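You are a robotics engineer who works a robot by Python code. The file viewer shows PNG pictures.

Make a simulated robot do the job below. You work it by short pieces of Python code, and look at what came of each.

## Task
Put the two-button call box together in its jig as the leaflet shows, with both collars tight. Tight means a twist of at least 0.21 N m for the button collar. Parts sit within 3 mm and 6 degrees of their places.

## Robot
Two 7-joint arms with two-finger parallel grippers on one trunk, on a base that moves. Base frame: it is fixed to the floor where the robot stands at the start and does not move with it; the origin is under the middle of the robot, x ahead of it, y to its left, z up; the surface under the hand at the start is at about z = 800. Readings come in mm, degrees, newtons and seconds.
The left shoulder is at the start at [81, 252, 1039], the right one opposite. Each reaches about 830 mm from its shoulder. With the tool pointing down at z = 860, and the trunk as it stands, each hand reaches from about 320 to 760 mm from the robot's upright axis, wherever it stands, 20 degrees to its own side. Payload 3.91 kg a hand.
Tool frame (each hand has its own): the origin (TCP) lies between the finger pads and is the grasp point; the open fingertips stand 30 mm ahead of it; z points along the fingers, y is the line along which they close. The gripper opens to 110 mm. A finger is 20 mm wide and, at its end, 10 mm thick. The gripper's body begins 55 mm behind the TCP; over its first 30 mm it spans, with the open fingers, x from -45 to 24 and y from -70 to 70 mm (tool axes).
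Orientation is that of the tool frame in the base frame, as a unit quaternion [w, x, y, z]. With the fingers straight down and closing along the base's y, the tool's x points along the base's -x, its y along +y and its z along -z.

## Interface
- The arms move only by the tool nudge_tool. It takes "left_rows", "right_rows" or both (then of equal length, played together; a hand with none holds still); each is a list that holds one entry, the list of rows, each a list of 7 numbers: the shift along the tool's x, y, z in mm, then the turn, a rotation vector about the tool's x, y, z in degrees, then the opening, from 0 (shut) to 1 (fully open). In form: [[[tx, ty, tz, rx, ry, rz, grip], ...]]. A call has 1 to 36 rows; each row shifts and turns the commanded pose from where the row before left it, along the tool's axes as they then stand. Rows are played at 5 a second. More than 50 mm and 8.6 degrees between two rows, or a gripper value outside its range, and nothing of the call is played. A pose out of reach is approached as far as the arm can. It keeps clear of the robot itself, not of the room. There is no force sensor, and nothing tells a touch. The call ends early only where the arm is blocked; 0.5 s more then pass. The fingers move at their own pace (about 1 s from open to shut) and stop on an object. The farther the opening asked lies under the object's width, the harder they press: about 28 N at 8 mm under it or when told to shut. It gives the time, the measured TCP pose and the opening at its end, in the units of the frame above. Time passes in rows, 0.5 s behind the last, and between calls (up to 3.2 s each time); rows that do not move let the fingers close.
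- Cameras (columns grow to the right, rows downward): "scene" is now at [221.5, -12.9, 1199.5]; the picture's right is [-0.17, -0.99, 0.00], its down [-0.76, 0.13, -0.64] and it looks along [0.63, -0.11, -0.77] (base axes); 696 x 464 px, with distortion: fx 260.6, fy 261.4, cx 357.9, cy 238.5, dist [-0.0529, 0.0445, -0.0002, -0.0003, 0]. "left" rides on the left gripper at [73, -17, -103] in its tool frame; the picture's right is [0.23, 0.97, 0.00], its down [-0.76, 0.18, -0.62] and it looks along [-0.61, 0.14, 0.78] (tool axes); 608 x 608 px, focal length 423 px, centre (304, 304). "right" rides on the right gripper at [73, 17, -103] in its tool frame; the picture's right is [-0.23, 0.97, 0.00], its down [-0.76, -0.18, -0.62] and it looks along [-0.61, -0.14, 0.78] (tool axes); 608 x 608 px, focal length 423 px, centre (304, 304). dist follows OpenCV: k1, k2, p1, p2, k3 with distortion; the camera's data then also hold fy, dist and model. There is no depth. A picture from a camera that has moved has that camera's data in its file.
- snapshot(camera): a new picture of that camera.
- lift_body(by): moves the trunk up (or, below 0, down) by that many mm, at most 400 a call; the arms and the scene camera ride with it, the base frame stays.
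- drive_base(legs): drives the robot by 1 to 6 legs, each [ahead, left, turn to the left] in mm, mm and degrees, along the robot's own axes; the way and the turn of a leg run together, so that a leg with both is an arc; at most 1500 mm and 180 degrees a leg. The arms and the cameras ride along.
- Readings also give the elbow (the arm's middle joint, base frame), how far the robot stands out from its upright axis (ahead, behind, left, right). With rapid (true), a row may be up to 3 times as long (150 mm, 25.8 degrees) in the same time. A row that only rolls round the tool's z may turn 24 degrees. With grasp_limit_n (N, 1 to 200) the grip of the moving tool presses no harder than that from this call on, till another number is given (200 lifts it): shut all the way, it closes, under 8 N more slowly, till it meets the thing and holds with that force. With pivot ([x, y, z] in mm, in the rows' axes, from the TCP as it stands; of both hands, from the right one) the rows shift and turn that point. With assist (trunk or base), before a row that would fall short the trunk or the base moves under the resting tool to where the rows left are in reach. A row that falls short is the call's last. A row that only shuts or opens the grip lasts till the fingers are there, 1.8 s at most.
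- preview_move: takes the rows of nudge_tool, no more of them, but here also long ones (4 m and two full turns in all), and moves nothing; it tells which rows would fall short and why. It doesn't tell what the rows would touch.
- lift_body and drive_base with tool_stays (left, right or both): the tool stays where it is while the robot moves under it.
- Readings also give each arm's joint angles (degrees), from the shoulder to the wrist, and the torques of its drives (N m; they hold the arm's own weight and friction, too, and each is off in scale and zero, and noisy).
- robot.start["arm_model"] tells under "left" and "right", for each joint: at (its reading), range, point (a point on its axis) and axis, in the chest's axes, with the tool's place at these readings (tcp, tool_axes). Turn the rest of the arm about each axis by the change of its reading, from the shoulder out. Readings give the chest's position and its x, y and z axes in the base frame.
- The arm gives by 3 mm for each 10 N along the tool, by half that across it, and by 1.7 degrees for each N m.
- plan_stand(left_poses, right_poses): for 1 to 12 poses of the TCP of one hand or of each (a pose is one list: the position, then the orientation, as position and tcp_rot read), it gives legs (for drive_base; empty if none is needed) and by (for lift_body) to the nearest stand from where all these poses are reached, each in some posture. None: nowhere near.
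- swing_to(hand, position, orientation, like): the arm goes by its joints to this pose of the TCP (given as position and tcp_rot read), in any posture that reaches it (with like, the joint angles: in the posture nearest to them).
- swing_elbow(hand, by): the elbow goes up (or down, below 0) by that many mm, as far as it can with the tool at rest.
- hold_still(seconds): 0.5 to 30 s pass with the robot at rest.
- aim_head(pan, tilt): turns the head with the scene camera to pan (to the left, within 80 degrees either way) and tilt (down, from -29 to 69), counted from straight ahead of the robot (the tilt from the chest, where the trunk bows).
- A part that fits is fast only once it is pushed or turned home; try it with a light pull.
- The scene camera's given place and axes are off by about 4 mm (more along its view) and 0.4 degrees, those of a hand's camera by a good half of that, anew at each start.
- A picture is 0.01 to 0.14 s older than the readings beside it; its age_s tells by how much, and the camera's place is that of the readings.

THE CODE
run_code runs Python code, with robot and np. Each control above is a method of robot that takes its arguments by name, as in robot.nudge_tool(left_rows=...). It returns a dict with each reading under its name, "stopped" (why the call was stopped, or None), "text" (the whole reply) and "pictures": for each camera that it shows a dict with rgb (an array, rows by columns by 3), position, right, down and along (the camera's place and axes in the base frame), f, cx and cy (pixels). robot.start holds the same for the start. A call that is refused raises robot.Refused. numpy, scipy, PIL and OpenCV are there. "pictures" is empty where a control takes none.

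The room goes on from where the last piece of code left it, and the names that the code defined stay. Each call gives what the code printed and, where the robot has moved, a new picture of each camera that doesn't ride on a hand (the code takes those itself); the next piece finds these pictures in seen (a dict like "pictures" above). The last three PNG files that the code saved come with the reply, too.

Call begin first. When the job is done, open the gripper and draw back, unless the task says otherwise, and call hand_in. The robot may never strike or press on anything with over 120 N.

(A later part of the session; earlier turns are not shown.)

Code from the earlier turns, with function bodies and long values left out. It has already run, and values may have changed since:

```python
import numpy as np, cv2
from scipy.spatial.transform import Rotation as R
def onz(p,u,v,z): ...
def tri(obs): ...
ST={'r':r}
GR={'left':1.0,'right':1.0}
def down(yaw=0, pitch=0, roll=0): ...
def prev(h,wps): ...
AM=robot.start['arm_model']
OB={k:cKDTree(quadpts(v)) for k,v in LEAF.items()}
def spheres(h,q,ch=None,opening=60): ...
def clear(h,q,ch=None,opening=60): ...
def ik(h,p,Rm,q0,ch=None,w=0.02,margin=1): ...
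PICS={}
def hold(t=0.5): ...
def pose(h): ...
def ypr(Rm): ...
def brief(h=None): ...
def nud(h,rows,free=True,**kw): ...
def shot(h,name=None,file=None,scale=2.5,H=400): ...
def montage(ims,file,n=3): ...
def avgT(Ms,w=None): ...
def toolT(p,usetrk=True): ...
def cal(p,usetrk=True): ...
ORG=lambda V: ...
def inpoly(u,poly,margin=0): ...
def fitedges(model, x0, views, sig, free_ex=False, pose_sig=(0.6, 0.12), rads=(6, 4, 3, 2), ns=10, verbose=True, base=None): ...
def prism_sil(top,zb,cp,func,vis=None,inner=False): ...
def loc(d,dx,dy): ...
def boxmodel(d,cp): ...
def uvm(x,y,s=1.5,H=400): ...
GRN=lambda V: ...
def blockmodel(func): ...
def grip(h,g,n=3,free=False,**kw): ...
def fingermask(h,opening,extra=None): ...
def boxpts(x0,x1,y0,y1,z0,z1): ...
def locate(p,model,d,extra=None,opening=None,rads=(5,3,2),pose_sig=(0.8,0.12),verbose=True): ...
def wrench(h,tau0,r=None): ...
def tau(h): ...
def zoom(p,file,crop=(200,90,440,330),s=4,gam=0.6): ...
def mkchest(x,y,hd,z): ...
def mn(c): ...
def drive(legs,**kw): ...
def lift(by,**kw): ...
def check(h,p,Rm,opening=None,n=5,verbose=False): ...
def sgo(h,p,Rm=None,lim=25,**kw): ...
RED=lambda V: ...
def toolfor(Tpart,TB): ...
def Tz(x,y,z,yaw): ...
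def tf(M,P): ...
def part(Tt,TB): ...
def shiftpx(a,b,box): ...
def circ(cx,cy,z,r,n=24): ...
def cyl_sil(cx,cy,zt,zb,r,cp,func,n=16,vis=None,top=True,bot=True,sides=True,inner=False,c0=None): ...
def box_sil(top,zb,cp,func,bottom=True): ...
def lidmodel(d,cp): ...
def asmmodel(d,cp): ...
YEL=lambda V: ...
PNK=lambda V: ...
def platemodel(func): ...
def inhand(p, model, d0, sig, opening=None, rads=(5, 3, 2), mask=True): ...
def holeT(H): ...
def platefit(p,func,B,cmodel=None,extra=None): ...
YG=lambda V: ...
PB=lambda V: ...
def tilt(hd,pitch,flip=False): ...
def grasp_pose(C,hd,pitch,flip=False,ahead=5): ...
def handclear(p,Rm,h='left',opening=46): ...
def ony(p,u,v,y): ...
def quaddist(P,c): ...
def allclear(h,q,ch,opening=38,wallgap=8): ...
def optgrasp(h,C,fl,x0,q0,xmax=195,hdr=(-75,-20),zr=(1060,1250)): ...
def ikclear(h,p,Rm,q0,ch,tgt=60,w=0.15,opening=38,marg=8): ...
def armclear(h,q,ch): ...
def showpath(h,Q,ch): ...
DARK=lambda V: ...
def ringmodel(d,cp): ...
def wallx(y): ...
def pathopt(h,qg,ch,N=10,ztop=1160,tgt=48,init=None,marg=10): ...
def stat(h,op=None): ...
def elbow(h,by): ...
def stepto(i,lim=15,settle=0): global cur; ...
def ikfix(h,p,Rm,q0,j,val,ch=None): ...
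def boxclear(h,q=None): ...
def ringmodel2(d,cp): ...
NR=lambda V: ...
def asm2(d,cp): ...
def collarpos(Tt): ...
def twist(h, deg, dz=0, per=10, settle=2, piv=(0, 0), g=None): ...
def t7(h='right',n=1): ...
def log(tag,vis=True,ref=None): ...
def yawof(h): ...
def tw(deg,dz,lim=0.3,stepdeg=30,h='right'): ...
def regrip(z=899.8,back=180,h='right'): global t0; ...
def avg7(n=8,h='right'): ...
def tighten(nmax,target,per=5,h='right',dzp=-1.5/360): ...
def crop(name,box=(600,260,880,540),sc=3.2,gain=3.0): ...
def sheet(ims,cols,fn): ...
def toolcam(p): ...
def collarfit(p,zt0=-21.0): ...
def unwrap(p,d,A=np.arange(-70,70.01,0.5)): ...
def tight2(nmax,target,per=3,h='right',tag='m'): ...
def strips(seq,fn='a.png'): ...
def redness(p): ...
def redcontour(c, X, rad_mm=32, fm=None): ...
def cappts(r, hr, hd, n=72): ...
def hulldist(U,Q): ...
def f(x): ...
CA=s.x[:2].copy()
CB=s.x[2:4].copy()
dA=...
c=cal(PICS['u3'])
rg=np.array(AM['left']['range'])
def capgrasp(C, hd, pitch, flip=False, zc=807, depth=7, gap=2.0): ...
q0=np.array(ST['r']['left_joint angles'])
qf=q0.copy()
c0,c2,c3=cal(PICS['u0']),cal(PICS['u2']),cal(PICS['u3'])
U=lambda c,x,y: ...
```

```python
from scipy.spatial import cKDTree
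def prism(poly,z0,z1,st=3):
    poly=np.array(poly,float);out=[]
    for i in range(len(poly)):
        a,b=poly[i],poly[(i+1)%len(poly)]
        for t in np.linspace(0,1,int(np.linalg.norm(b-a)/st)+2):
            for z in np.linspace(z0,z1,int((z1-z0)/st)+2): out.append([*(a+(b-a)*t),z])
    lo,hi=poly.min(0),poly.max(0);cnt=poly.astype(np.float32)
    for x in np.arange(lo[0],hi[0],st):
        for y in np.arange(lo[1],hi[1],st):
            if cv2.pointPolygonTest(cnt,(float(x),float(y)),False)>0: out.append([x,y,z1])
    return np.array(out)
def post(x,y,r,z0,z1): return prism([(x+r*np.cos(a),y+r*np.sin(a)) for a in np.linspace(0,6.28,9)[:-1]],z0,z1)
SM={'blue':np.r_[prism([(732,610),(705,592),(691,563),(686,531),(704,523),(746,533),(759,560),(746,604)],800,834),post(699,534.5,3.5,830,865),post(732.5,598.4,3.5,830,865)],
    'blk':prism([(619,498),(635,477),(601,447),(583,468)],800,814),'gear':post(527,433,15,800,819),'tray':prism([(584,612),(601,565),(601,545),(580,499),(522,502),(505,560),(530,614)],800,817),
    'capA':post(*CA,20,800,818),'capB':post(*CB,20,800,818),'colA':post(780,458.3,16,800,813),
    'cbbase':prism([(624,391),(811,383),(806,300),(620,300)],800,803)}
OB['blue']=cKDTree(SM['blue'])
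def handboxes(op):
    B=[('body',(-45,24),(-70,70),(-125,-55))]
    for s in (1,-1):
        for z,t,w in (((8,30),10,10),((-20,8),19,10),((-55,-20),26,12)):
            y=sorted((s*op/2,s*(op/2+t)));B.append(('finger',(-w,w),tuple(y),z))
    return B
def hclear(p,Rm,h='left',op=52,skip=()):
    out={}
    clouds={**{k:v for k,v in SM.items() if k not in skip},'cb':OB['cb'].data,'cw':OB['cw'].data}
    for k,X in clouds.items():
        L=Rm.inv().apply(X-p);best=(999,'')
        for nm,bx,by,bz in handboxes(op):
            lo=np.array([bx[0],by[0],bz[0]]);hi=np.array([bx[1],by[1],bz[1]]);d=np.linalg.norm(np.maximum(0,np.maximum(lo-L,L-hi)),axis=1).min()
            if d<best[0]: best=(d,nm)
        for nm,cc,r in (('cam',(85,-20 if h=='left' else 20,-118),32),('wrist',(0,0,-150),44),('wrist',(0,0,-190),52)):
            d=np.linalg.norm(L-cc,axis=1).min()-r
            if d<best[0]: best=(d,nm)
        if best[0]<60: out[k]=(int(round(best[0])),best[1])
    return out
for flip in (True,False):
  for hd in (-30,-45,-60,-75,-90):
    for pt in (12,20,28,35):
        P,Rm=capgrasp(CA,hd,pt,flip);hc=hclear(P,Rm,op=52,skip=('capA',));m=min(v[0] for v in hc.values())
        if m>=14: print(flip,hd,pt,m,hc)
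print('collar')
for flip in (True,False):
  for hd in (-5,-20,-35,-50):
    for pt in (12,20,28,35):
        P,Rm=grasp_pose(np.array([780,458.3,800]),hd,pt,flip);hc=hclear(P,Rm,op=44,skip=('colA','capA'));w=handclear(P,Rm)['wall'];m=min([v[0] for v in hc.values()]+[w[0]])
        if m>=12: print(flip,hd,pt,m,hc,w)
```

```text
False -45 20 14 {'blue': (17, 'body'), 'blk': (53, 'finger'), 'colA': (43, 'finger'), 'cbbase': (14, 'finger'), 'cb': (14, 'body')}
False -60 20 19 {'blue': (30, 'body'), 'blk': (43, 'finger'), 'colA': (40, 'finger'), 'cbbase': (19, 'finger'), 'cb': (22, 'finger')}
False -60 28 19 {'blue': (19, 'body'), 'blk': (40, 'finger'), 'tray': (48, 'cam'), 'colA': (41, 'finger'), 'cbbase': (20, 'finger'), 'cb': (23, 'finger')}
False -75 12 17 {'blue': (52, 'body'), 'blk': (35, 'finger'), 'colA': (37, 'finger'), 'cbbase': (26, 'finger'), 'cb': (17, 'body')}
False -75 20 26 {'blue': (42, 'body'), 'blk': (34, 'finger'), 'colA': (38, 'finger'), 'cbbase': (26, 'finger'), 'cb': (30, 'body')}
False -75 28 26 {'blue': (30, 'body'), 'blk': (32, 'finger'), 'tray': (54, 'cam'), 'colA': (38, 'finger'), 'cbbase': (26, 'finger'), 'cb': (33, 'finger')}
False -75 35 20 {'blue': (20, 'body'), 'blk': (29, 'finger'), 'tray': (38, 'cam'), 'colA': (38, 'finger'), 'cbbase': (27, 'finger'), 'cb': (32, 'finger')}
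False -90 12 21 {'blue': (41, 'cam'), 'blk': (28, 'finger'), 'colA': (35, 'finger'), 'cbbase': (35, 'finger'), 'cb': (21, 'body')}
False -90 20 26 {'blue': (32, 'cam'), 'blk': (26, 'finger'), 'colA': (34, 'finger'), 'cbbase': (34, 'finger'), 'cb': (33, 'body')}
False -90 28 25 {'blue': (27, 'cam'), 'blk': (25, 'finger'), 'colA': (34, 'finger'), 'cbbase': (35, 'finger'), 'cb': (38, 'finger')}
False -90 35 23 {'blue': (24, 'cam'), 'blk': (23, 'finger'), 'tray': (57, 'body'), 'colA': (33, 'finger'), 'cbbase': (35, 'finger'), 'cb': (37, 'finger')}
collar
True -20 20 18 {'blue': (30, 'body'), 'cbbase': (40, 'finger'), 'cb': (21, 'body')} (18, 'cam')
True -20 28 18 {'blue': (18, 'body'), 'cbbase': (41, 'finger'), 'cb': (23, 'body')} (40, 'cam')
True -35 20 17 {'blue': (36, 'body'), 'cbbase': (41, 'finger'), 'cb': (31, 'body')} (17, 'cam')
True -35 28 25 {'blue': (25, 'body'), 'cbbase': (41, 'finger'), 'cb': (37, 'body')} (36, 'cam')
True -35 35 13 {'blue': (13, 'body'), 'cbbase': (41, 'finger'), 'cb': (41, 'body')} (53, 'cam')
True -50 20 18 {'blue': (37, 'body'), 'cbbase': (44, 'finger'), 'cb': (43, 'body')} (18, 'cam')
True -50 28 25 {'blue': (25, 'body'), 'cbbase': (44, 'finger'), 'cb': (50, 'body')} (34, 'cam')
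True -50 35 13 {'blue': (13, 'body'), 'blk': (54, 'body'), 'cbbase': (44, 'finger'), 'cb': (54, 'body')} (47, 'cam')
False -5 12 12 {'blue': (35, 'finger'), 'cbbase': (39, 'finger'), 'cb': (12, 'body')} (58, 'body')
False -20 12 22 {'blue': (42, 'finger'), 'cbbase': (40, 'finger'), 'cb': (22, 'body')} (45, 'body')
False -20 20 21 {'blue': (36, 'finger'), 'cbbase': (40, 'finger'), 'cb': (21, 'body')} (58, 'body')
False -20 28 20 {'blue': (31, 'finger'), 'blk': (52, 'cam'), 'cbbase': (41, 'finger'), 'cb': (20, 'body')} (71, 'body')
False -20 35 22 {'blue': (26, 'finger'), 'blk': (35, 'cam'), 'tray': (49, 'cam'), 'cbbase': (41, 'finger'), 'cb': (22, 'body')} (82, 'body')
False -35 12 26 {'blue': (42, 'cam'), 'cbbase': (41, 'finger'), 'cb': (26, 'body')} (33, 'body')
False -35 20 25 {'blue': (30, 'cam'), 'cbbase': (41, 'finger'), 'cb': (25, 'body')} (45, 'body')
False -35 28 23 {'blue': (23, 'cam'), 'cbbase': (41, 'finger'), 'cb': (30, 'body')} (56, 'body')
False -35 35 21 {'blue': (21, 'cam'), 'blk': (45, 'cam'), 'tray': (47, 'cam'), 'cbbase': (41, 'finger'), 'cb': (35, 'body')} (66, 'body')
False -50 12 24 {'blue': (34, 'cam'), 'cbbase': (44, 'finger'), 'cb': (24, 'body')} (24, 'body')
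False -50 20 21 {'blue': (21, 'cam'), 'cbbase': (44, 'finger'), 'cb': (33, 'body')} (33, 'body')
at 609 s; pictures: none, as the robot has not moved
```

```python
qp=np.array([92,35,-72,55,-95,65,135.])
for bx in (12,50,80,110):
    ch=mkchest(bx,200,-2.6,1165)
    for nm,(P,Rm),sk,op in (('cap-80/20',capgrasp(CA,-80,20),('capA',),52),('col-42/16',grasp_pose(np.array([780,458.3,800]),-42,16),('colA','capA'),44),('col-35/16',grasp_pose(np.array([780,458.3,800]),-35,16),('colA','capA'),44)):
        q,e=ik('left',P,Rm,qp,ch);print(bx,nm,q.round(),round(e,1),{k:v for k,v in clear('left',q,ch,op).items() if v[0]<90},hclear(P,Rm,op=op,skip=sk) if bx==12 else '')
ch=mkchest(-20,-531,-2.6,1165)
for hd in (-45,-60,-75,-90):
    P,Rm=capgrasp((365,-565),hd,18);q,e=ik('left',P,Rm,qp,ch);print('setdown',hd,q.round(),round(e,1),{k:v for k,v in clear('left',q,ch,52).items() if v[0]<120},boxclear.__name__)
    q,e=ik('left',P,Rm,q0,ch);print('   neg',hd,q.round(),round(e,1),{k:v for k,v in clear('left',q,ch,52).items() if v[0]<120})
for n in ('cb8','cb9','cb10','cb11','cb12'): print(n,PICS[n]['hand'],PICS[n]['tp'],ypr(PICS[n]['tR']),np.round(PICS[n]['q']),PICS[n]['ch'][0])
```

```text
12 cap-80/20 [ 94.  29. -71.  45. -90.  74. 114.] 0.0 {'cb': (35, 'finger'), 'blue': (43, 'cam'), 'table': (84, 'body')} {'blue': (43, 'cam'), 'blk': (31, 'finger'), 'colA': (36, 'finger'), 'cbbase': (29, 'finger'), 'cb': (31, 'body')}
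12 col-42/16 [ 100.   11.  -67.   11. -101.   65.  136.] 25.8 {'cb': (18, 'body'), 'blue': (43, 'cam'), 'wall': (59, 'body'), 'table': (89, 'body')} {'blue': (30, 'cam'), 'cbbase': (42, 'finger'), 'cb': (25, 'body')}
12 col-35/16 [ 100.   11.  -63.   11. -107.   65.  144.] 21.8 {'cb': (17, 'body'), 'blue': (45, 'finger'), 'wall': (60, 'body'), 'table': (88, 'body')} {'blue': (36, 'cam'), 'cbbase': (41, 'finger'), 'cb': (25, 'body')}
50 cap-80/20 [ 91.  37. -73.  63. -91.  73. 123.] 0.0 {'cb': (35, 'finger'), 'blue': (43, 'cam'), 'table': (84, 'body')} 
50 col-42/16 [ 98.  20. -74.  28. -97.  68. 145.] 0.0 {'cb': (31, 'body'), 'blue': (30, 'cam'), 'wall': (34, 'body'), 'table': (86, 'body')} 
50 col-35/16 [ 98.  22. -75.  33. -99.  67. 156.] 0.0 {'cb': (31, 'body'), 'blue': (36, 'cam'), 'wall': (39, 'body'), 'table': (86, 'body')} 
80 cap-80/20 [ 90.  43. -73.  74. -92.  71. 128.] 0.0 {'cb': (35, 'finger'), 'blue': (43, 'cam'), 'table': (84, 'body')} 
80 col-42/16 [  95.   30.  -75.   49. -100.   68.  157.] 0.0 {'cb': (31, 'body'), 'blue': (30, 'cam'), 'wall': (34, 'body'), 'table': (86, 'body')} 
80 col-35/16 [  95.   31.  -75.   52. -103.   68.  167.] 0.0 {'cb': (31, 'body'), 'blue': (36, 'cam'), 'wall': (39, 'body'), 'table': (86, 'body')} 
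110 cap-80/20 [ 88.  47. -74.  83. -92.  70. 133.] 0.0 {'cb': (35, 'finger'), 'blue': (43, 'cam'), 'table': (84, 'body')} 
110 col-42/16 [  93.   37.  -75.   63. -102.   68.  164.] 0.0 {'cb': (31, 'body'), 'blue': (30, 'cam'), 'wall': (34, 'body'), 'table': (86, 'body')} 
110 col-35/16 [  85.   34.  -60.   65. -114.   75.  171.] 0.0 {'cb': (31, 'body'), 'blue': (36, 'cam'), 'wall': (39, 'body'), 'table': (86, 'body')} 
setdown -45 [ 145.  -14. -146.  117.   53.  -22.  109.] 0.0 {'table': (85, 'body')} boxclear
   neg -45 [  94.   19.  -96.  117. -129.   78. -121.] 0.0 {'cw': (54, 'upper'), 'table': (85, 'body')}
setdown -60 [  41.   -1.  -40.  116. -163.  111.  171.] 6.3 {'table': (-12, 'upper')} boxclear
   neg -60 [  97.   21.  -98.  116. -124.   71. -138.] 0.0 {'cw': (55, 'upper'), 'table': (85, 'body')}
setdown -75 [  52.    9.  -49.  114. -146.  105.  171.] 0.0 {'cw': (112, 'upper'), 'table': (12, 'upper')} boxclear
   neg -75 [  98.   22.  -99.  114. -117.   66. -156.] 0.0 {'cw': (56, 'upper'), 'table': (85, 'body')}
setdown -90 [  71.   19.  -68.  112. -125.   90.  171.] 0.0 {'cw': (59, 'upper'), 'table': (84, 'upper')} boxclear
   neg -90 [ 111.   20. -112.  112. -105.   52. -171.] 0.0 {'cw': (75, 'upper'), 'table': (85, 'body')}
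cb8 left [ 772.95 -227.24  847.6 ] [129.65 -43.48   0.01] [ 100.   23. -134.   77. -127.    3.   48.] [ 185.4 -315.3 1240.9]
cb9 left [ 783.99 -240.42  831.24] [129.66 -43.5    0.04] [  98.   18. -137.   70. -124.   -0.   49.] [ 185.4 -315.3 1240.9]
cb10 left [ 785.07 -239.53  830.03] [129.66 -43.5    0.04] [  98.   18. -138.   70. -124.   -1.   49.] [ 185.4 -315.3 1240.9]
cb11 left [ 773.14 -227.26  847.64] [129.65 -43.49  -0.  ] [ 100.   23. -134.   76. -126.    3.   47.] [ 185.5 -315.5 1240.9]
cb12 left [ 664.07 -129.   1227.63] [101.85 -39.37 -38.92] [ 147.   60. -120.  129. -110.   47.   20.] [ 185.9 -315.6 1242.6]
at 609 s; pictures: none, as the robot has not moved
```

```python
sgo('left',[560,500,960],down(-15,30))
sgo('left',[520,540,1010],down(-15,0))
drive([[50,0,0]])
stat('left');stat('right')
p,Rm=pose('left')
rows=[[0,0,0,0,0,-15,GR['left']]]*19
r=robot.preview_move(left_rows=[rows]);print(r['text'])
if 'every row' in r['text']:
    nud('left',rows+[[0,0,0,0,0,0,GR['left']]]*2);brief('left');stat('left')
```

```text
t=610.1 left cmd=[560.08 500.   960.18] [-15.02  30.03   0.01] dev=[0.32 0.1  0.82] [-0.02 -0.14 -0.1 ] open=59.3 q=[106, 68, -86, 115, -113, 64, -141] tau=[10.92, 2.65, 12.22, -1.9, -0.46, -0.39, 0.2]
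   min clear ('cb', 68, 'finger') now ('blue', 129, 'finger')
t=612.1 left cmd=[ 520.19  539.94 1009.94] [-15.03   0.     0.03] dev=[ 1.11 -0.24 -0.64] [ 0.3  -0.15 -0.14] open=59.3 q=[115, 63, -84, 102, -89, 97, -153] tau=[12.34, 0.71, 11.75, -2.66, -0.12, -0.07, 0.14]
   min clear ('blue', 142, 'finger') now ('blue', 200, 'finger')
stopped None [59.8, 198.7, -3.0] [546.0, 281.0, 604.0, 607.0] []
   elbow [326.6, 718.3, 1162.6] {'cw': (226, 'body'), 'cb': (178, 'finger'), 'gl': (686, 'body'), 'blue': (163, 'finger'), 'wall': (242, 'body'), 'table': (267, 'body')}
   elbow [230.4, -350.9, 1260.4] {'cw': (135, 'finger'), 'cb': (296, 'finger'), 'gl': (268, 'finger'), 'blue': (735, 'finger'), 'wall': (342, 'finger'), 'table': (302, 'upper')}
every row is in reach
t=619.2 left cmd=[ 570.85  537.7  1009.7 ] [-90.11   0.12  -0.04] dev=[-1.15 -0.4   0.5 ] [-0.12  0.04 -0.05] open=59.3 q=[115, 63, -84, 102, -88, 96, 132] tau=[12.72, 1.94, 12.13, -2.3, -0.05, 0.06, 0.17]
   elbow [324.9, 721.0, 1167.7] {'cw': (243, 'body'), 'cb': (169, 'body'), 'gl': (710, 'body'), 'blue': (144, 'finger'), 'wall': (227, 'body'), 'table': (268, 'body')}
at 619 s; pictures: scene
```

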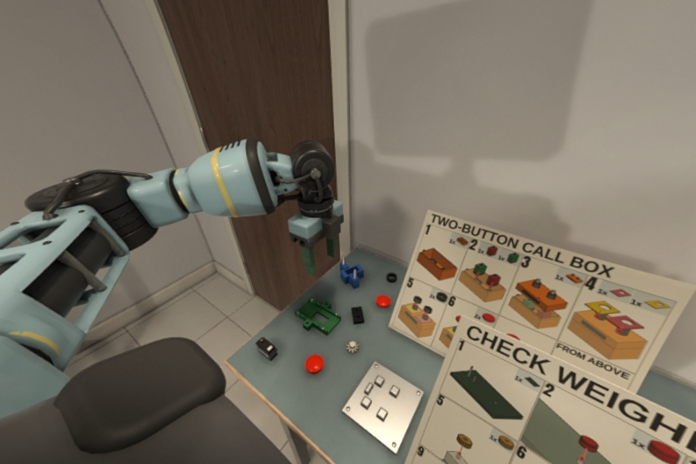

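```python
def pathclear(h,P,Rm,op,skip,n=8):
    p0,R0=pose(h);rv=(R0.inv()*Rm).as_rotvec();w=(999,)
    for t in np.linspace(0,1,n+1):
        hc=hclear(p0+(np.array(P)-p0)*t,R0*R.from_rotvec(rv*t),h,op,skip)
        for k,v in hc.items():
            if v[0]<w[0]: w=(v[0],k,v[1],t)
    return w
PG,RG=grasp_pose(np.array([780,458.3,800]),-42,16)
ax=RG.apply([0,0,1])
W1=(np.array([690,520,980]),down(-70,12));W2=(PG-ax*90,RG)
r=prev('left',[W1,W2,(PG,RG)])
print(pathclear('left',*W1,60,()))
sgo('left',*W1,g=46/110)
a=shot('left','v0','a.png')
print(pathclear('left',*W2,46,()))
sgo('left',*W2)
a=shot('left','v1','b.png')
dA,*_=fitedges(ringmodel2,dA,[PICS['v0'],PICS['v1']],{'cx':5,'cy':5,'zt':0.5,'zb':0.5,'r':0.2,'ri':0.2})
```

```text
every row is in reach
(999,)
t=621.2 left cmd=[689.59 519.34 979.51] [-70.08  11.97  -0.06] dev=[-0.69 -0.94 -0.71] [ 0.03 -0.02 -0.01] open=45.8 q=[111, 48, -83, 72, -85, 85, 136] tau=[15.67, 1.54, 11.12, -2.07, 0.05, -0.15, 0.1]
   min clear ('blue', 87, 'finger') now ('blue', 85, 'finger')
(24, 'cb', 'body', np.float64(1.0))
t=622.7 left cmd=[757.12 478.74 920.4 ] [-42.02  16.07  -0.01] dev=[ 0.18 -0.34  0.4 ] [-0.11 -0.03 -0.02] open=45.8 q=[106, 36, -84, 56, -91, 72, 160] tau=[16.97, 3.0, 9.71, -1.13, -0.08, -0.35, 0.2]
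   min clear ('cb', 33, 'body') now ('cb', 33, 'body')
n [23, 44] med|e| 0.2 cx=784.27±0.59 cy=458.77±0.56 zt=812.08±0.39 zb=800.11±0.40 r=15.76±0.10 ri=11.38±0.15
at 623 s; pictures: scene, a.png, b.png
```

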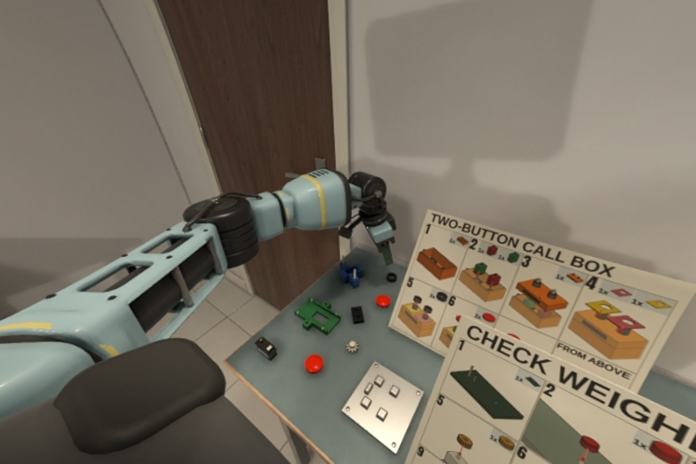

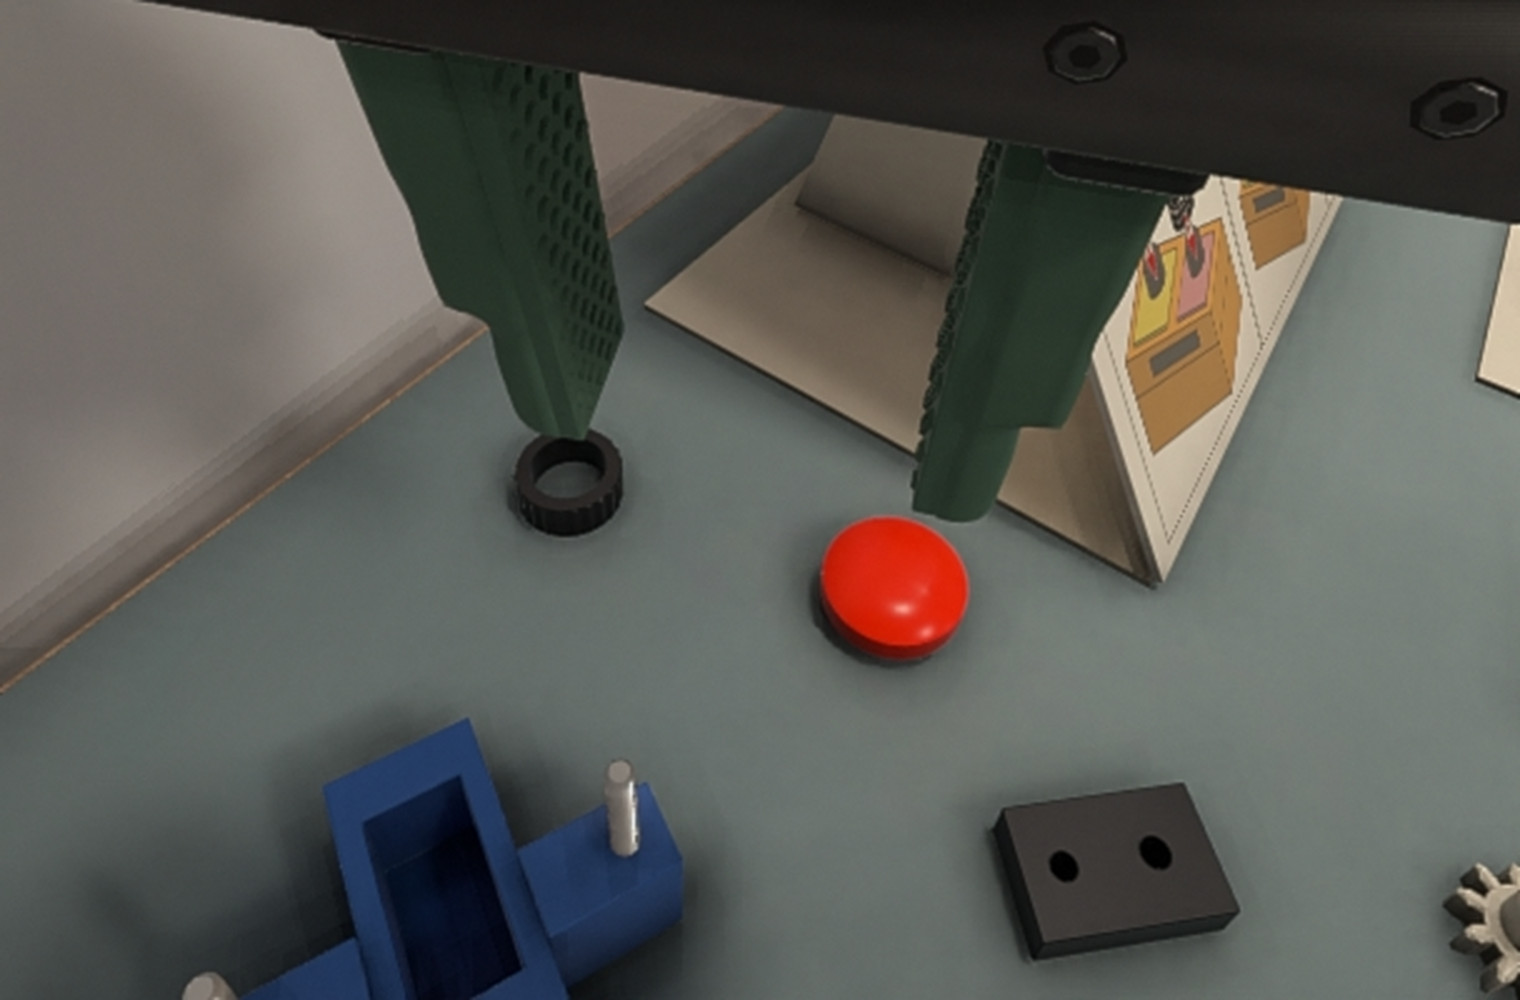

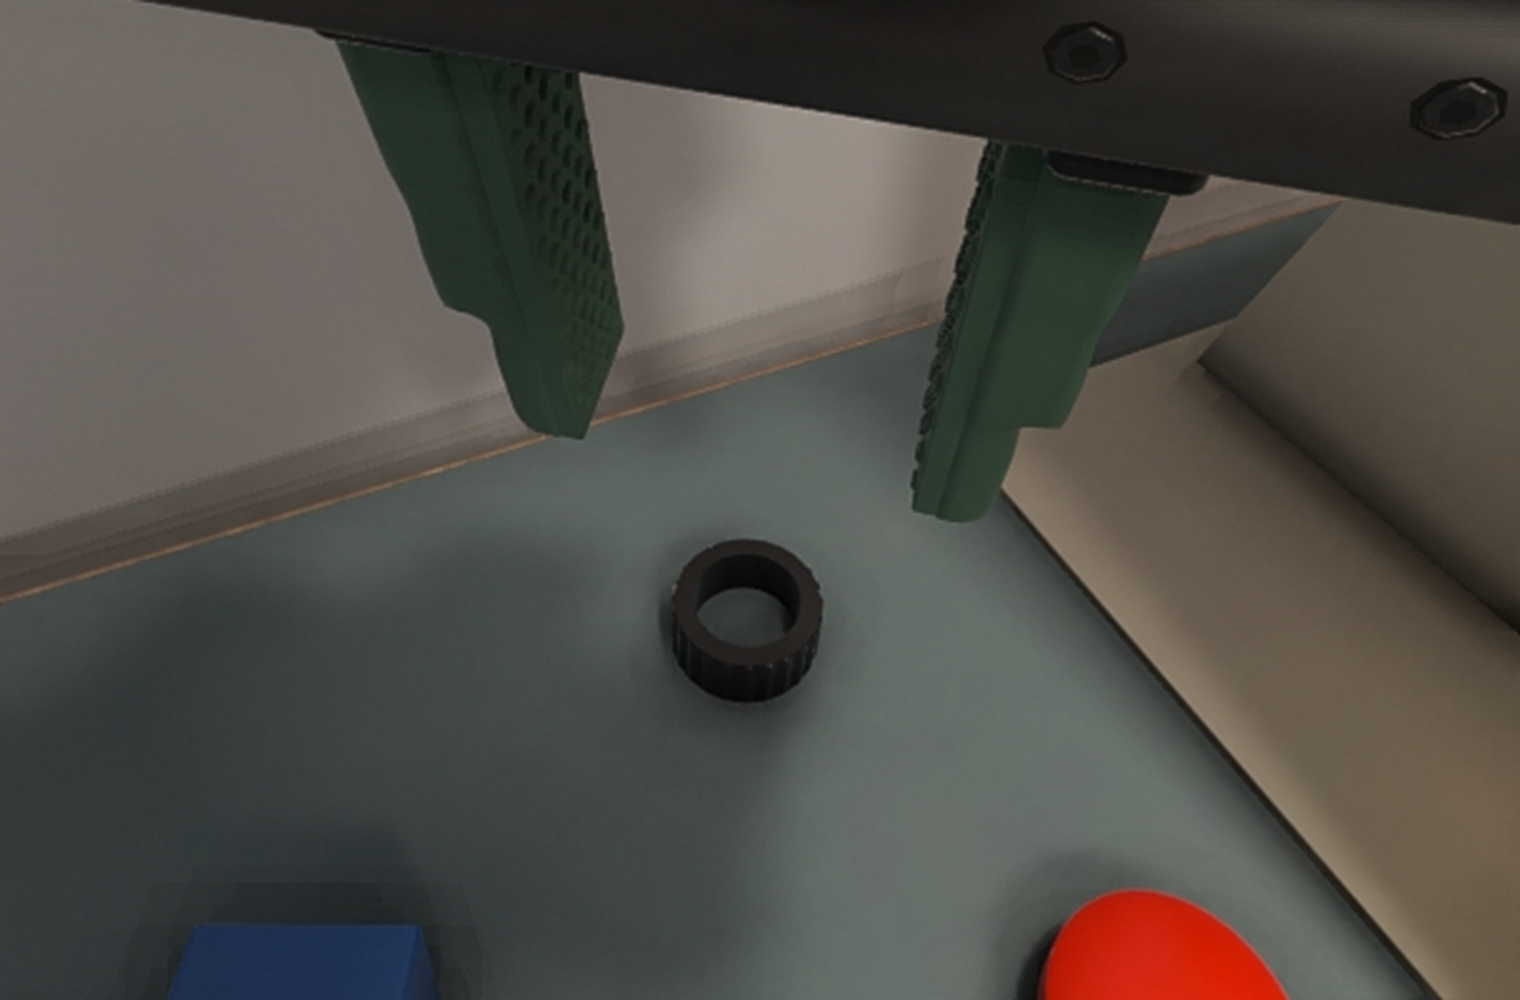

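```python
PG,RG=grasp_pose(np.array([dA['cx'],dA['cy'],800]),-42,16)
print(PG,pathclear('left',PG,RG,46,('colA',)),handclear(PG,RG))
sgo('left',PG-ax*22,RG,lim=20,step=15,settle=2)
a=shot('left','v2','a.png')
dA,*_=fitedges(ringmodel2,{**dA,'r':15.68},[PICS['v2']],{'cx':5,'cy':5,'zt':1.5,'zb':1.5,'r':0.05,'ri':0.1})
```

```text
[779.73 462.87 833.59] (23, 'cb', 'body', np.float64(0.125)) {'cw': (292, 'wrist'), 'cb': (34, 'body'), 'gl': (620, 'body'), 'blue': (29, 'cam'), 'wall': (29, 'body'), 'wallf': (54, 'finger'), 'table': (81, 'body')}
t=624.2 left cmd=[775.58 466.89 855.07] [-42.01  16.08   0.03] dev=[0.82 0.21 0.53] [-0.16 -0.11 -0.14] open=45.8 q=[101, 28, -84, 42, -91, 67, 153] tau=[18.22, 3.43, 7.41, -0.79, -0.07, -0.29, 0.18]
   min clear ('cb', 28, 'body') now ('cb', 30, 'body')
n [50] med|e| 0.23 cx=783.56±0.75 cy=459.78±0.68 zt=812.24±0.66 zb=800.43±0.78 r=15.68±0.05 ri=11.42±0.09
at 624 s; pictures: scene, a.png
```

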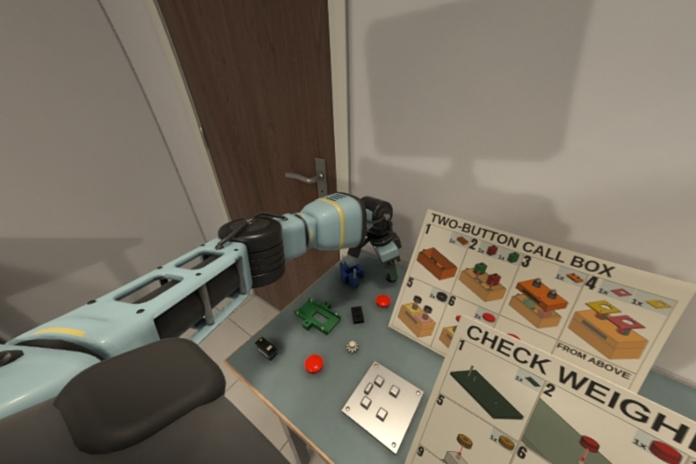

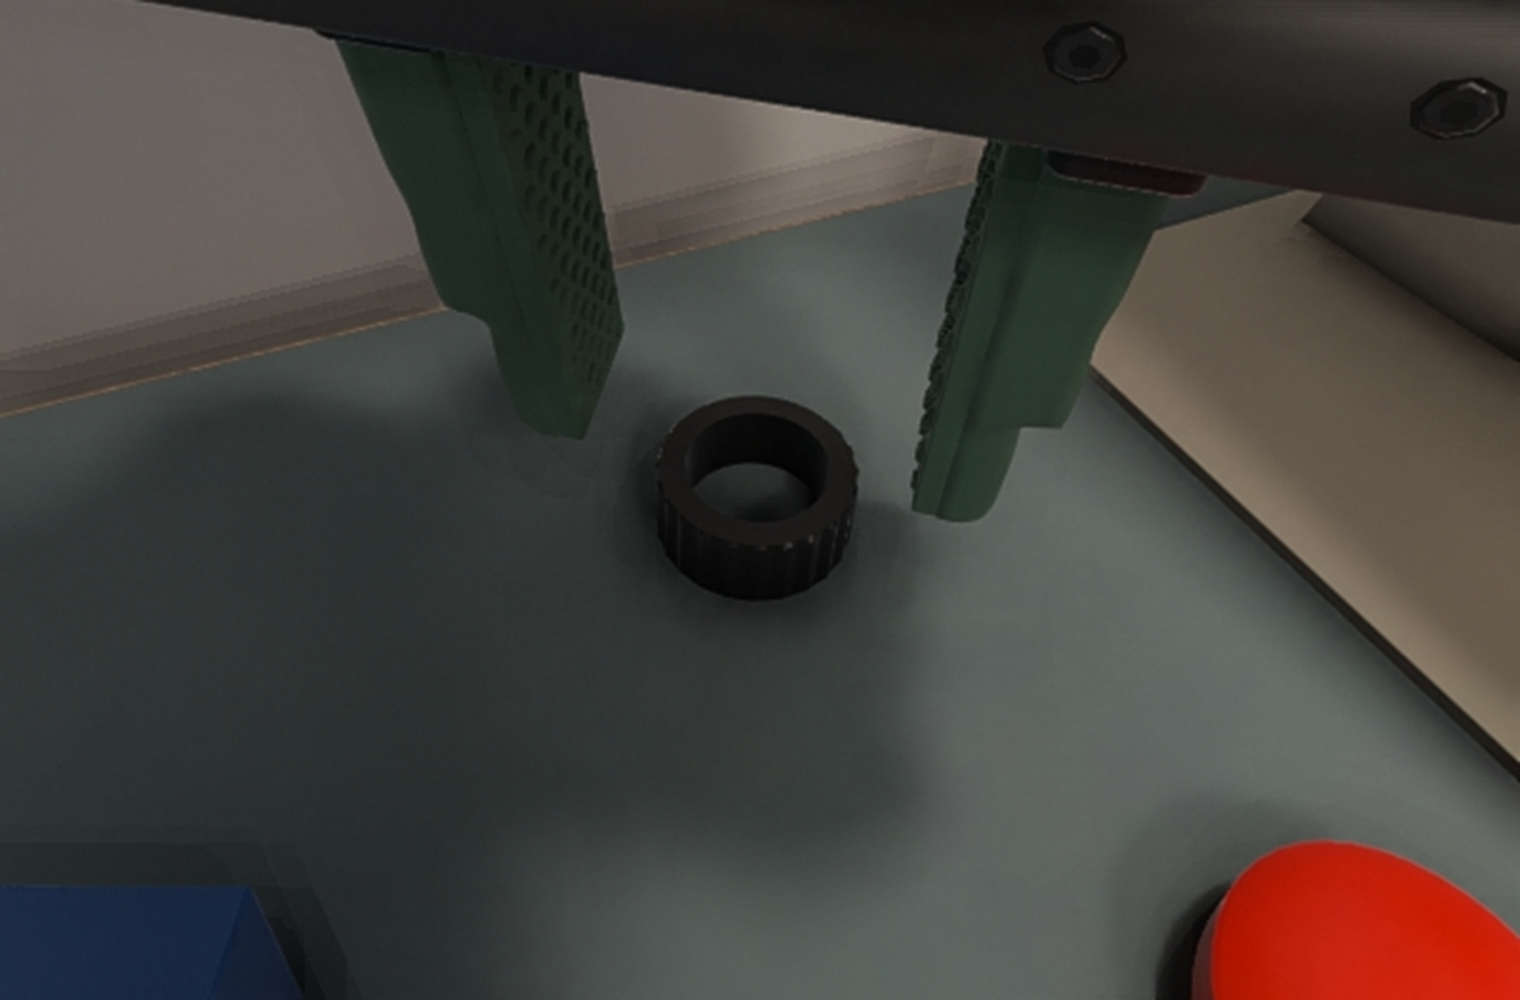

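```python
PG,RG=grasp_pose(np.array([783.8,459.4,800]),-42,16)
tl0=tau('left')
sgo('left',PG,RG,lim=20,step=8,settle=2); print(wrench('left',tl0))
grip('left',0,n=5,grasp_limit_n=15)
a=shot('left','v3','a.png')
if 28<ST['r']['left_opening']<34:
    sgo('left',PG-ax*25,RG,lim=20,step=8,settle=1)
    sgo('left',PG-ax*90,RG,lim=20,step=15,settle=1)
    a=shot('left','v4','b.png')
```

```text
t=625.4 left cmd=[779.31 463.53 833.73] [-42.02  15.98   0.02] dev=[0.39 0.07 0.87] [ 0.2   0.25 -0.13] open=45.8 q=[100, 24, -83, 36, -90, 65, 150] tau=[18.52, 3.18, 6.47, -0.58, -0.02, -0.24, 0.23]
   min clear ('blue', 29, 'cam') now ('blue', 30, 'cam')
[-0.28 -0.22 -0.36]
t=627.3 left cmd=[779.31 463.53 833.73] [-42.02  15.98   0.02] dev=[ 0.89 -0.53 -0.43] [ 0.09  0.3  -0.14] open=30.2 q=[99, 24, -83, 36, -90, 65, 150] tau=[18.3, 2.93, 6.88, -1.06, 0.11, -0.22, 0.17]
t=628.6 left cmd=[774.07 468.24 857.74] [-42.01  15.97   0.  ] dev=[-0.17  0.76  0.96] [ 0.1   0.28 -0.15] open=30.2 q=[101, 28, -84, 43, -91, 67, 153] tau=[17.77, 2.32, 8.13, -1.74, 0.09, -0.28, 0.1]
   min clear ('cb', 30, 'body') now ('cb', 31, 'body')
t=630.1 left cmd=[761.05 480.2  920.09] [-42.    15.97  -0.01] dev=[1.65 0.8  0.11] [ 0.11  0.27 -0.15] open=30.2 q=[106, 35, -83, 54, -91, 73, 158] tau=[18.02, 3.23, 9.39, -1.09, -0.06, -0.23, 0.16]
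   min clear ('cb', 30, 'body') now ('cb', 35, 'body')
at 630 s; pictures: scene, a.png, b.png
```

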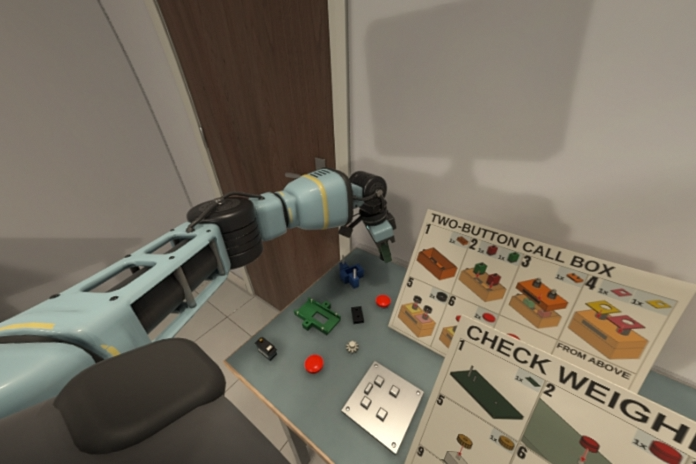

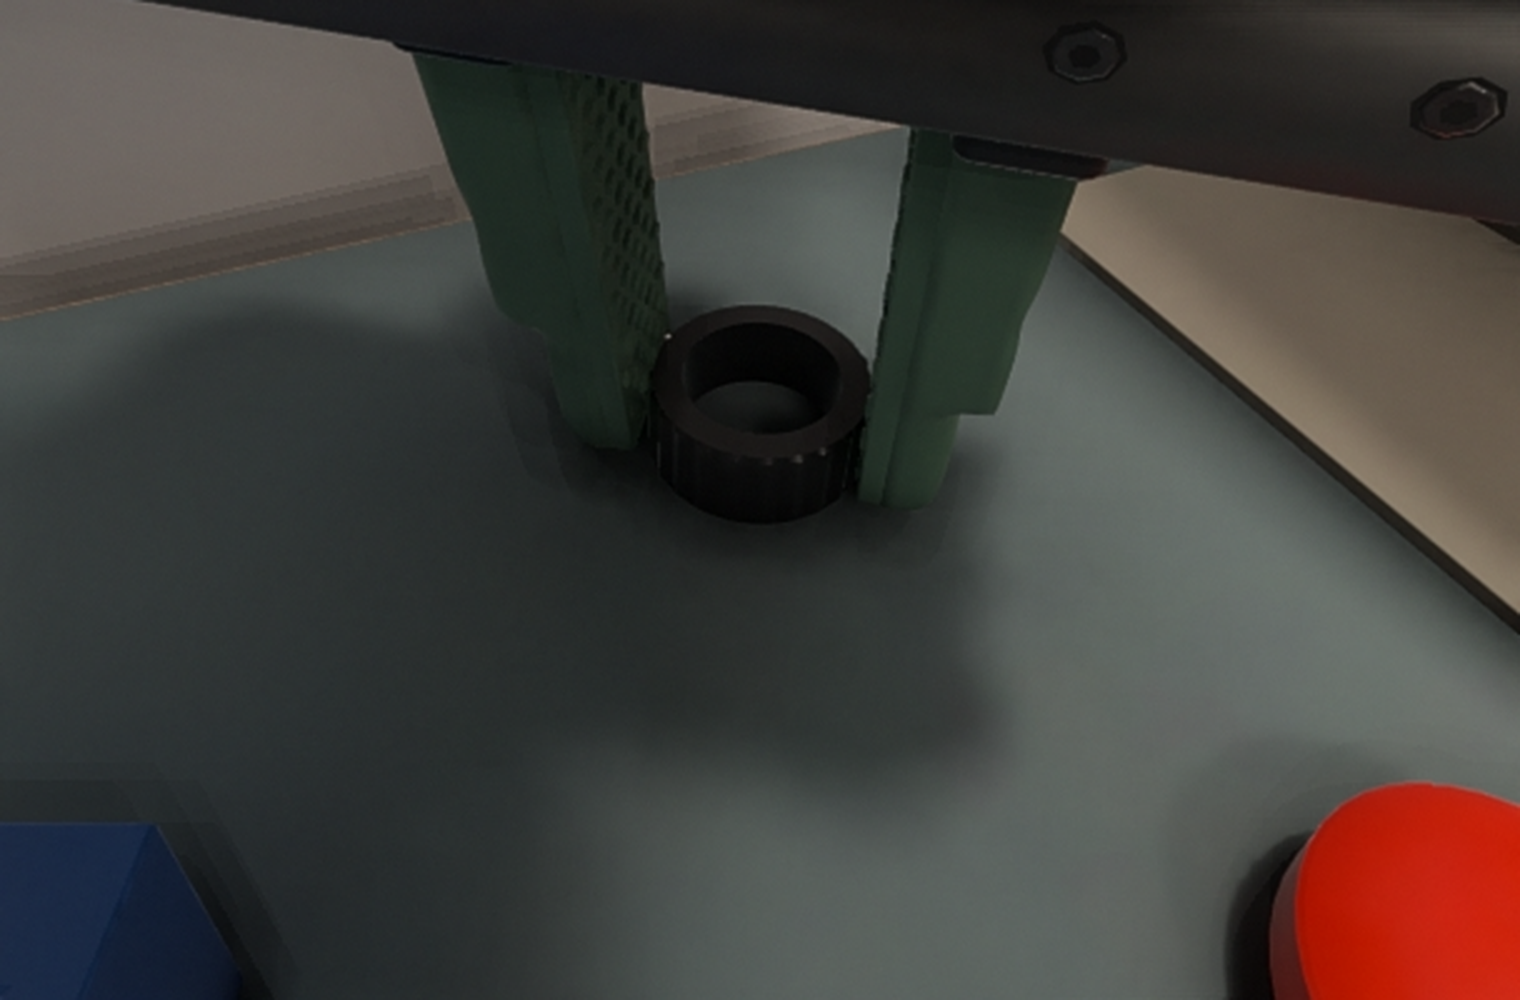

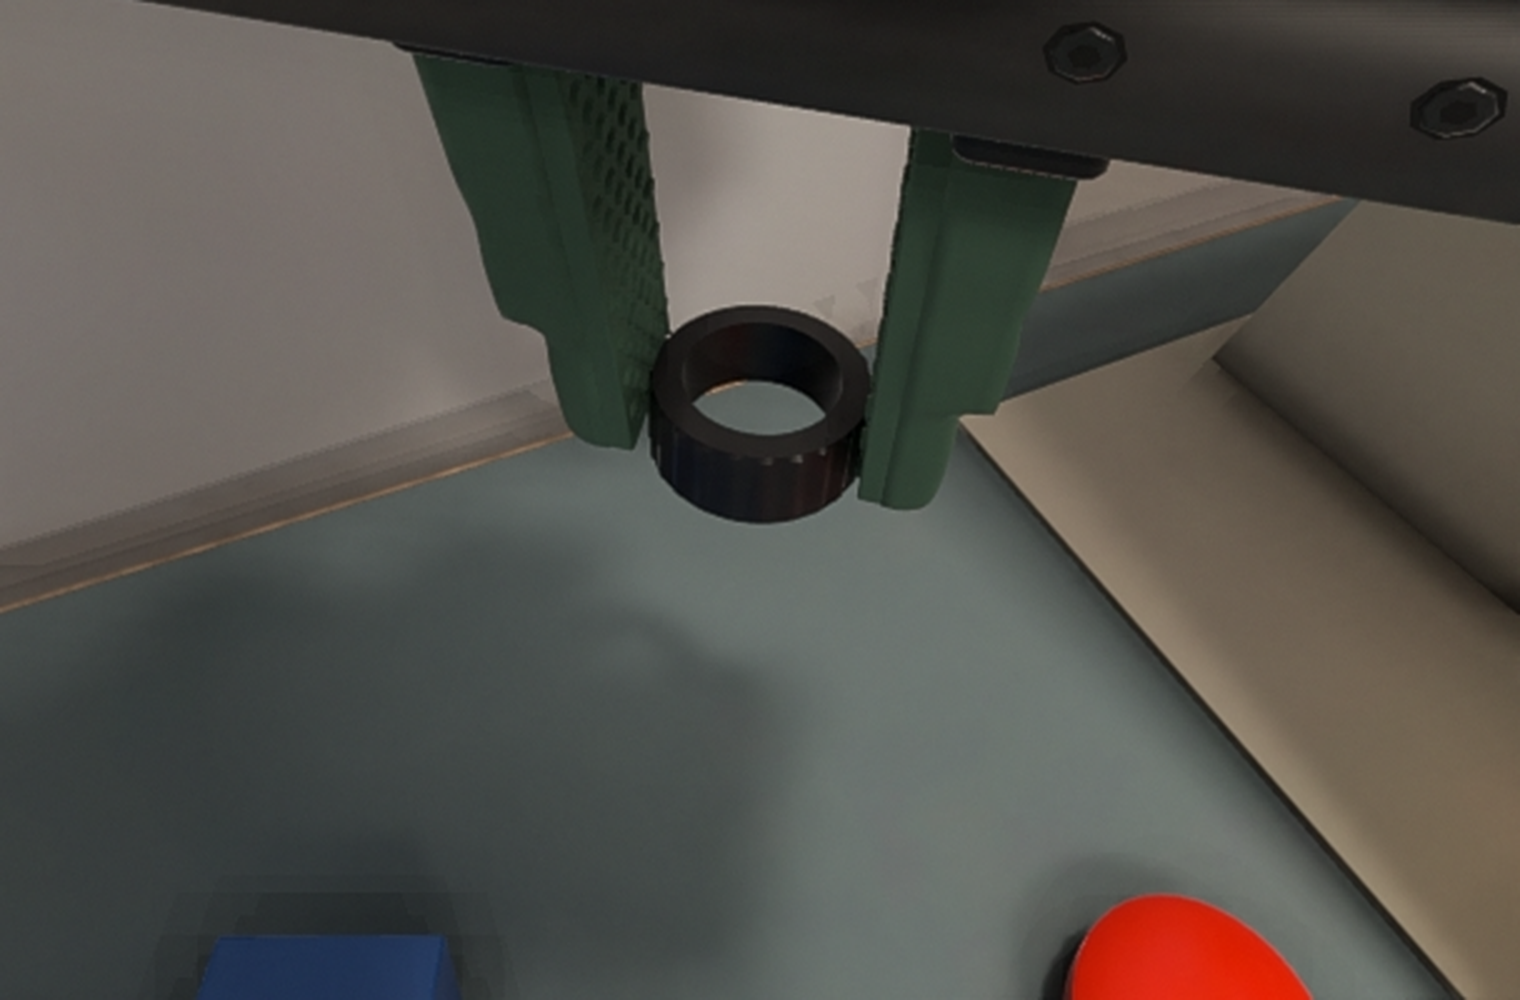

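```python
def left_out():
    print(pathclear('left',*W1,40,('colA','capA')))
    sgo('left',*W1,lim=20)
    sgo('left',[570,538,1010],down(-90,0))
    rows=[[0,0,0,0,0,15,GR['left']]]*18+[[0,0,0,0,0,2.6,GR['left']]]
    r=robot.preview_move(left_rows=[rows]);print(r['text']);assert 'every row' in r['text']
    nud('left',rows+[[0,0,0,0,0,0,GR['left']]]*2);brief('left')
    left_park()
def left_park():
    bx,by,_=ST['r']['robot x, y, heading']
    sgo('left',[bx+440,by+310,1110],down(-2.6,12))
    sgo('left',[bx+420,by+310,1235],down(-2.6,25))
    for h in ('left','right'):
        S=spheres(h,ST['r'][h+'_joint angles'],opening=46);m=S[:,0]+S[:,3]>300;print(h,'lowest ahead',(S[m,2]-S[m,3]).min(),'max x',(S[:,0]+S[:,3]).max(),ST['r'][h+'_elbow'])
left_out()
a=shot('left','v5','a.png')
```

```text
(26, 'cb', 'body', np.float64(0.0))
t=631.7 left cmd=[689.89 520.12 979.97] [-69.97  12.     0.03] dev=[-0.49  1.08 -0.17] [ 0.17 -0.25  0.38] open=30.2 q=[113, 49, -84, 72, -84, 85, 136] tau=[15.83, 2.48, 11.45, -1.68, 0.09, -0.16, 0.22]
   min clear ('cb', 48, 'body') now ('blue', 86, 'finger')
t=633.4 left cmd=[ 570.22  538.01 1010.02] [-89.99   0.01  -0.02] dev=[ 1.88  0.29 -0.12] [ 0.01 -0.02  0.31] open=30.2 q=[116, 63, -85, 102, -88, 96, 132] tau=[12.86, 0.64, 12.29, -2.93, 0.01, 0.06, 0.2]
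   min clear ('blue', 91, 'finger') now ('blue', 151, 'finger')
every row is in reach
t=637.6 left cmd=[ 570.26  537.9  1010.18] [-2.57 -0.04 -0.  ] dev=[ 0.24 -0.5   1.02] [0.   0.08 0.16] open=30.2 q=[114, 63, -82, 102, -88, 97, -140] tau=[12.68, 1.17, 11.91, -2.25, -0.06, 0.0, 0.23]
t=639.2 left cmd=[ 499.89  508.56 1109.94] [-2.57 12.01  0.01] dev=[-0.79 -0.16 -0.24] [0.11 0.06 0.39] open=30.2 q=[124, 70, -74, 123, -84, 102, -126] tau=[10.34, -0.8, 10.53, -4.79, -0.17, -0.04, 0.07]
   min clear ('blue', 190, 'finger') now ('cw', 220, 'body')
t=640.8 left cmd=[ 479.75  508.47 1234.86] [-2.61 25.03  0.03] dev=[-1.05 -0.97 -0.36] [-0.02 -0.04 -0.1 ] open=30.2 q=[135, 67, -64, 121, -80, 110, -125] tau=[8.68, -2.64, 8.61, -5.92, -0.39, -0.35, 0.19]
   min clear ('cw', 234, 'body') now ('cw', 272, 'finger')
left lowest ahead 1148.9972217416544 max x 499.93210056512254 [286.1, 734.6, 1230.0]
right lowest ahead 1201.3021801931682 max x 500.24795279941935 [227.3, -353.7, 1264.0]
at 641 s; pictures: scene, a.png
```

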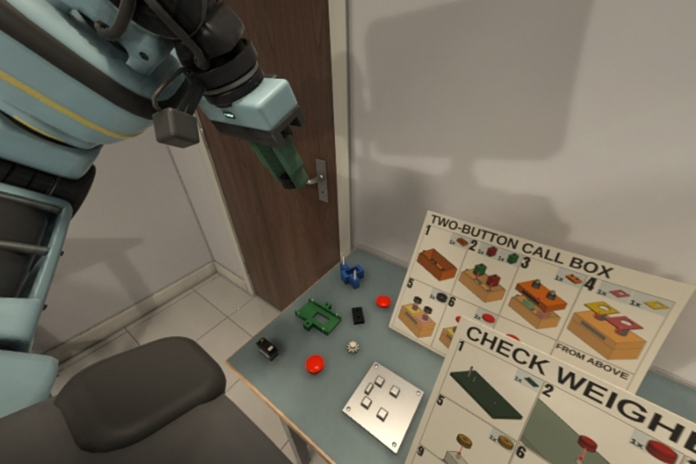

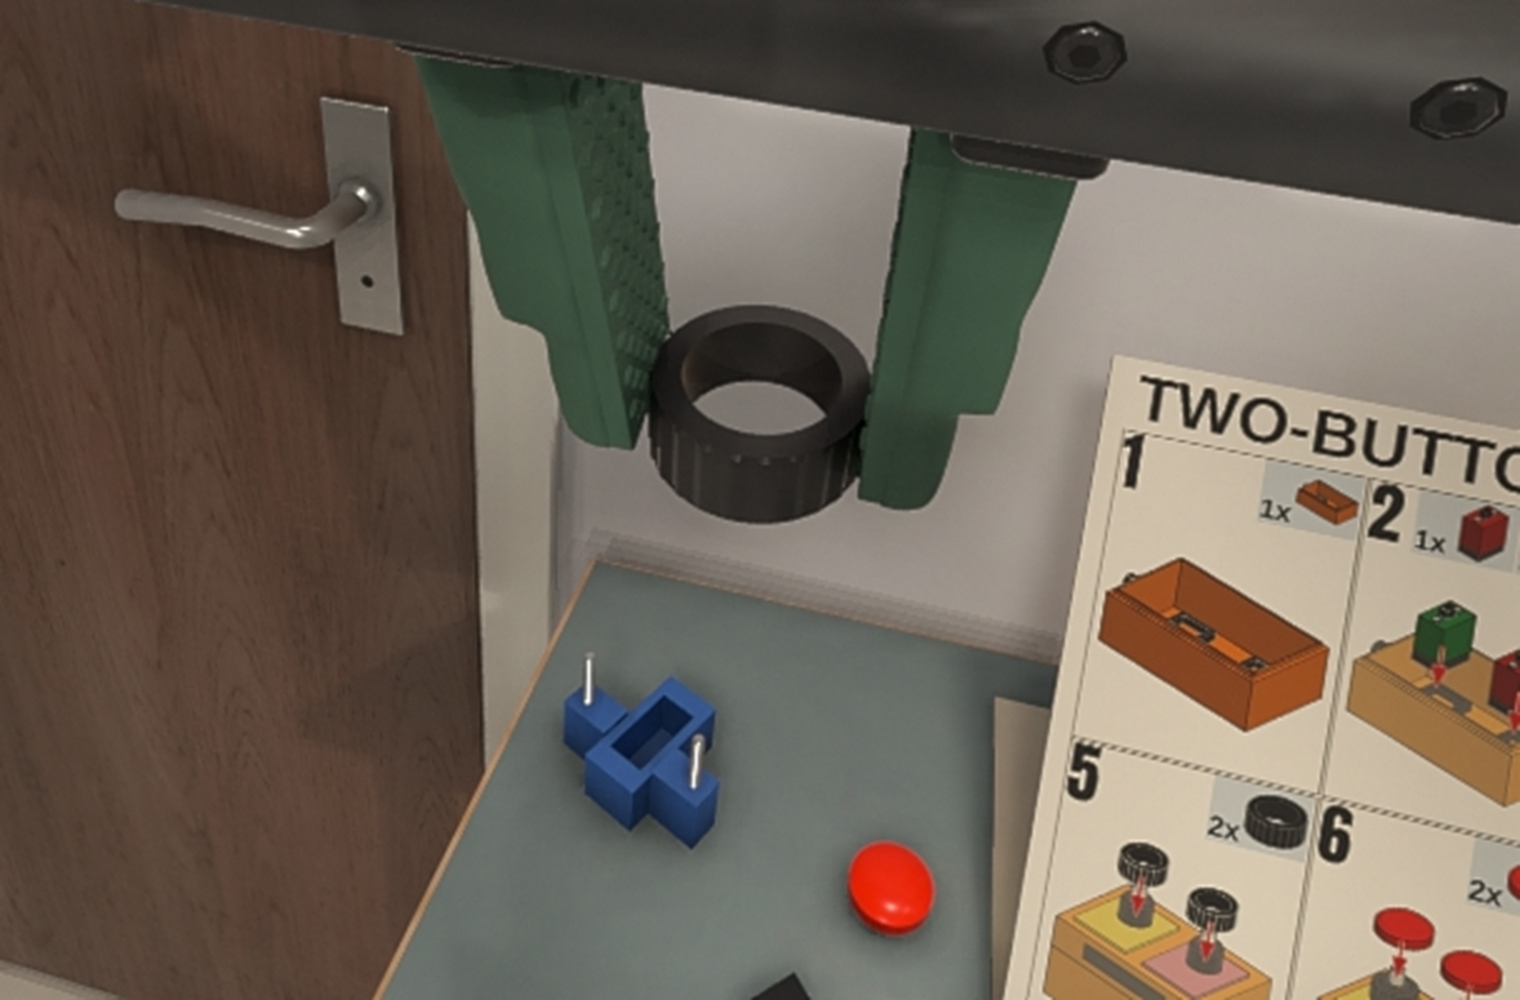

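```python
def goto(x,y,hd=-2.6):
    bx,by,bh=ST['r']['robot x, y, heading'];d=R.from_euler('z',-bh,degrees=True).apply([x-bx,y-by,0])
    return drive([[float(d[0]),float(d[1]),float(hd-bh)]])
drive([[-45,0,0]])
goto(-25,-580)
ST['r']=robot.aim_head(pan=0,tilt=50);hold(0.5)
s=shot('scene','SR1','a.png')
q0=np.array(ST['r']['left_joint angles'])
for C in ((362,-565),(360,-640),(368,-490)):
    for hd in (-45,-60,-75):
        P,Rm=capgrasp(C,hd,18);q,e=ik('left',P,Rm,q0);print(C,hd,q.round(),round(e,1),{k:v for k,v in clear('left',q,None,52).items() if v[0]<120},boxclear('left',q))
```

```text
stopped None [18.9, 199.9, -2.8] [455.0, 280.0, 623.0, 607.0] []
stopped None [-17.3, -587.7, -1.8] [454.0, 280.0, 622.0, 608.0] []
(362, -565) -45 [  91.   30.  -95.  124. -130.   76. -126.] 0.0 {'cw': (78, 'upper'), 'table': (85, 'body')} (98, 'fore')
(362, -565) -60 [  92.   32.  -96.  122. -126.   71. -144.] 0.0 {'cw': (80, 'upper'), 'table': (85, 'body')} (97, 'fore')
(362, -565) -75 [  93.   33.  -96.  120. -119.   67. -162.] 0.0 {'cw': (82, 'upper'), 'table': (85, 'body')} (84, 'cam')
(360, -640) -45 [  93.   16.  -97.  115. -129.   78. -121.] 0.0 {'cw': (99, 'upper'), 'table': (85, 'body')} (91, 'upper')
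(360, -640) -60 [  94.   18.  -97.  114. -125.   73. -139.] 0.0 {'cw': (93, 'upper'), 'table': (85, 'body')} (94, 'fore')
(360, -640) -75 [  94.   20.  -96.  112. -119.   69. -157.] 0.0 {'cw': (90, 'upper'), 'table': (85, 'body')} (94, 'fore')
(368, -490) -45 [  90.   44.  -94.  129. -130.   72. -134.] 0.0 {'cw': (110, 'fore'), 'table': (85, 'body')} (40, 'body')
(368, -490) -60 [  92.   46.  -95.  127. -124.   67. -152.] 0.0 {'cw': (111, 'fore'), 'table': (85, 'body')} (43, 'body')
(368, -490) -75 [  95.   46.  -98.  125. -116.   63. -171.] 0.0 {'cw': (108, 'fore'), 'table': (85, 'body')} (50, 'body')
at 653 s; pictures: scene, a.png
```

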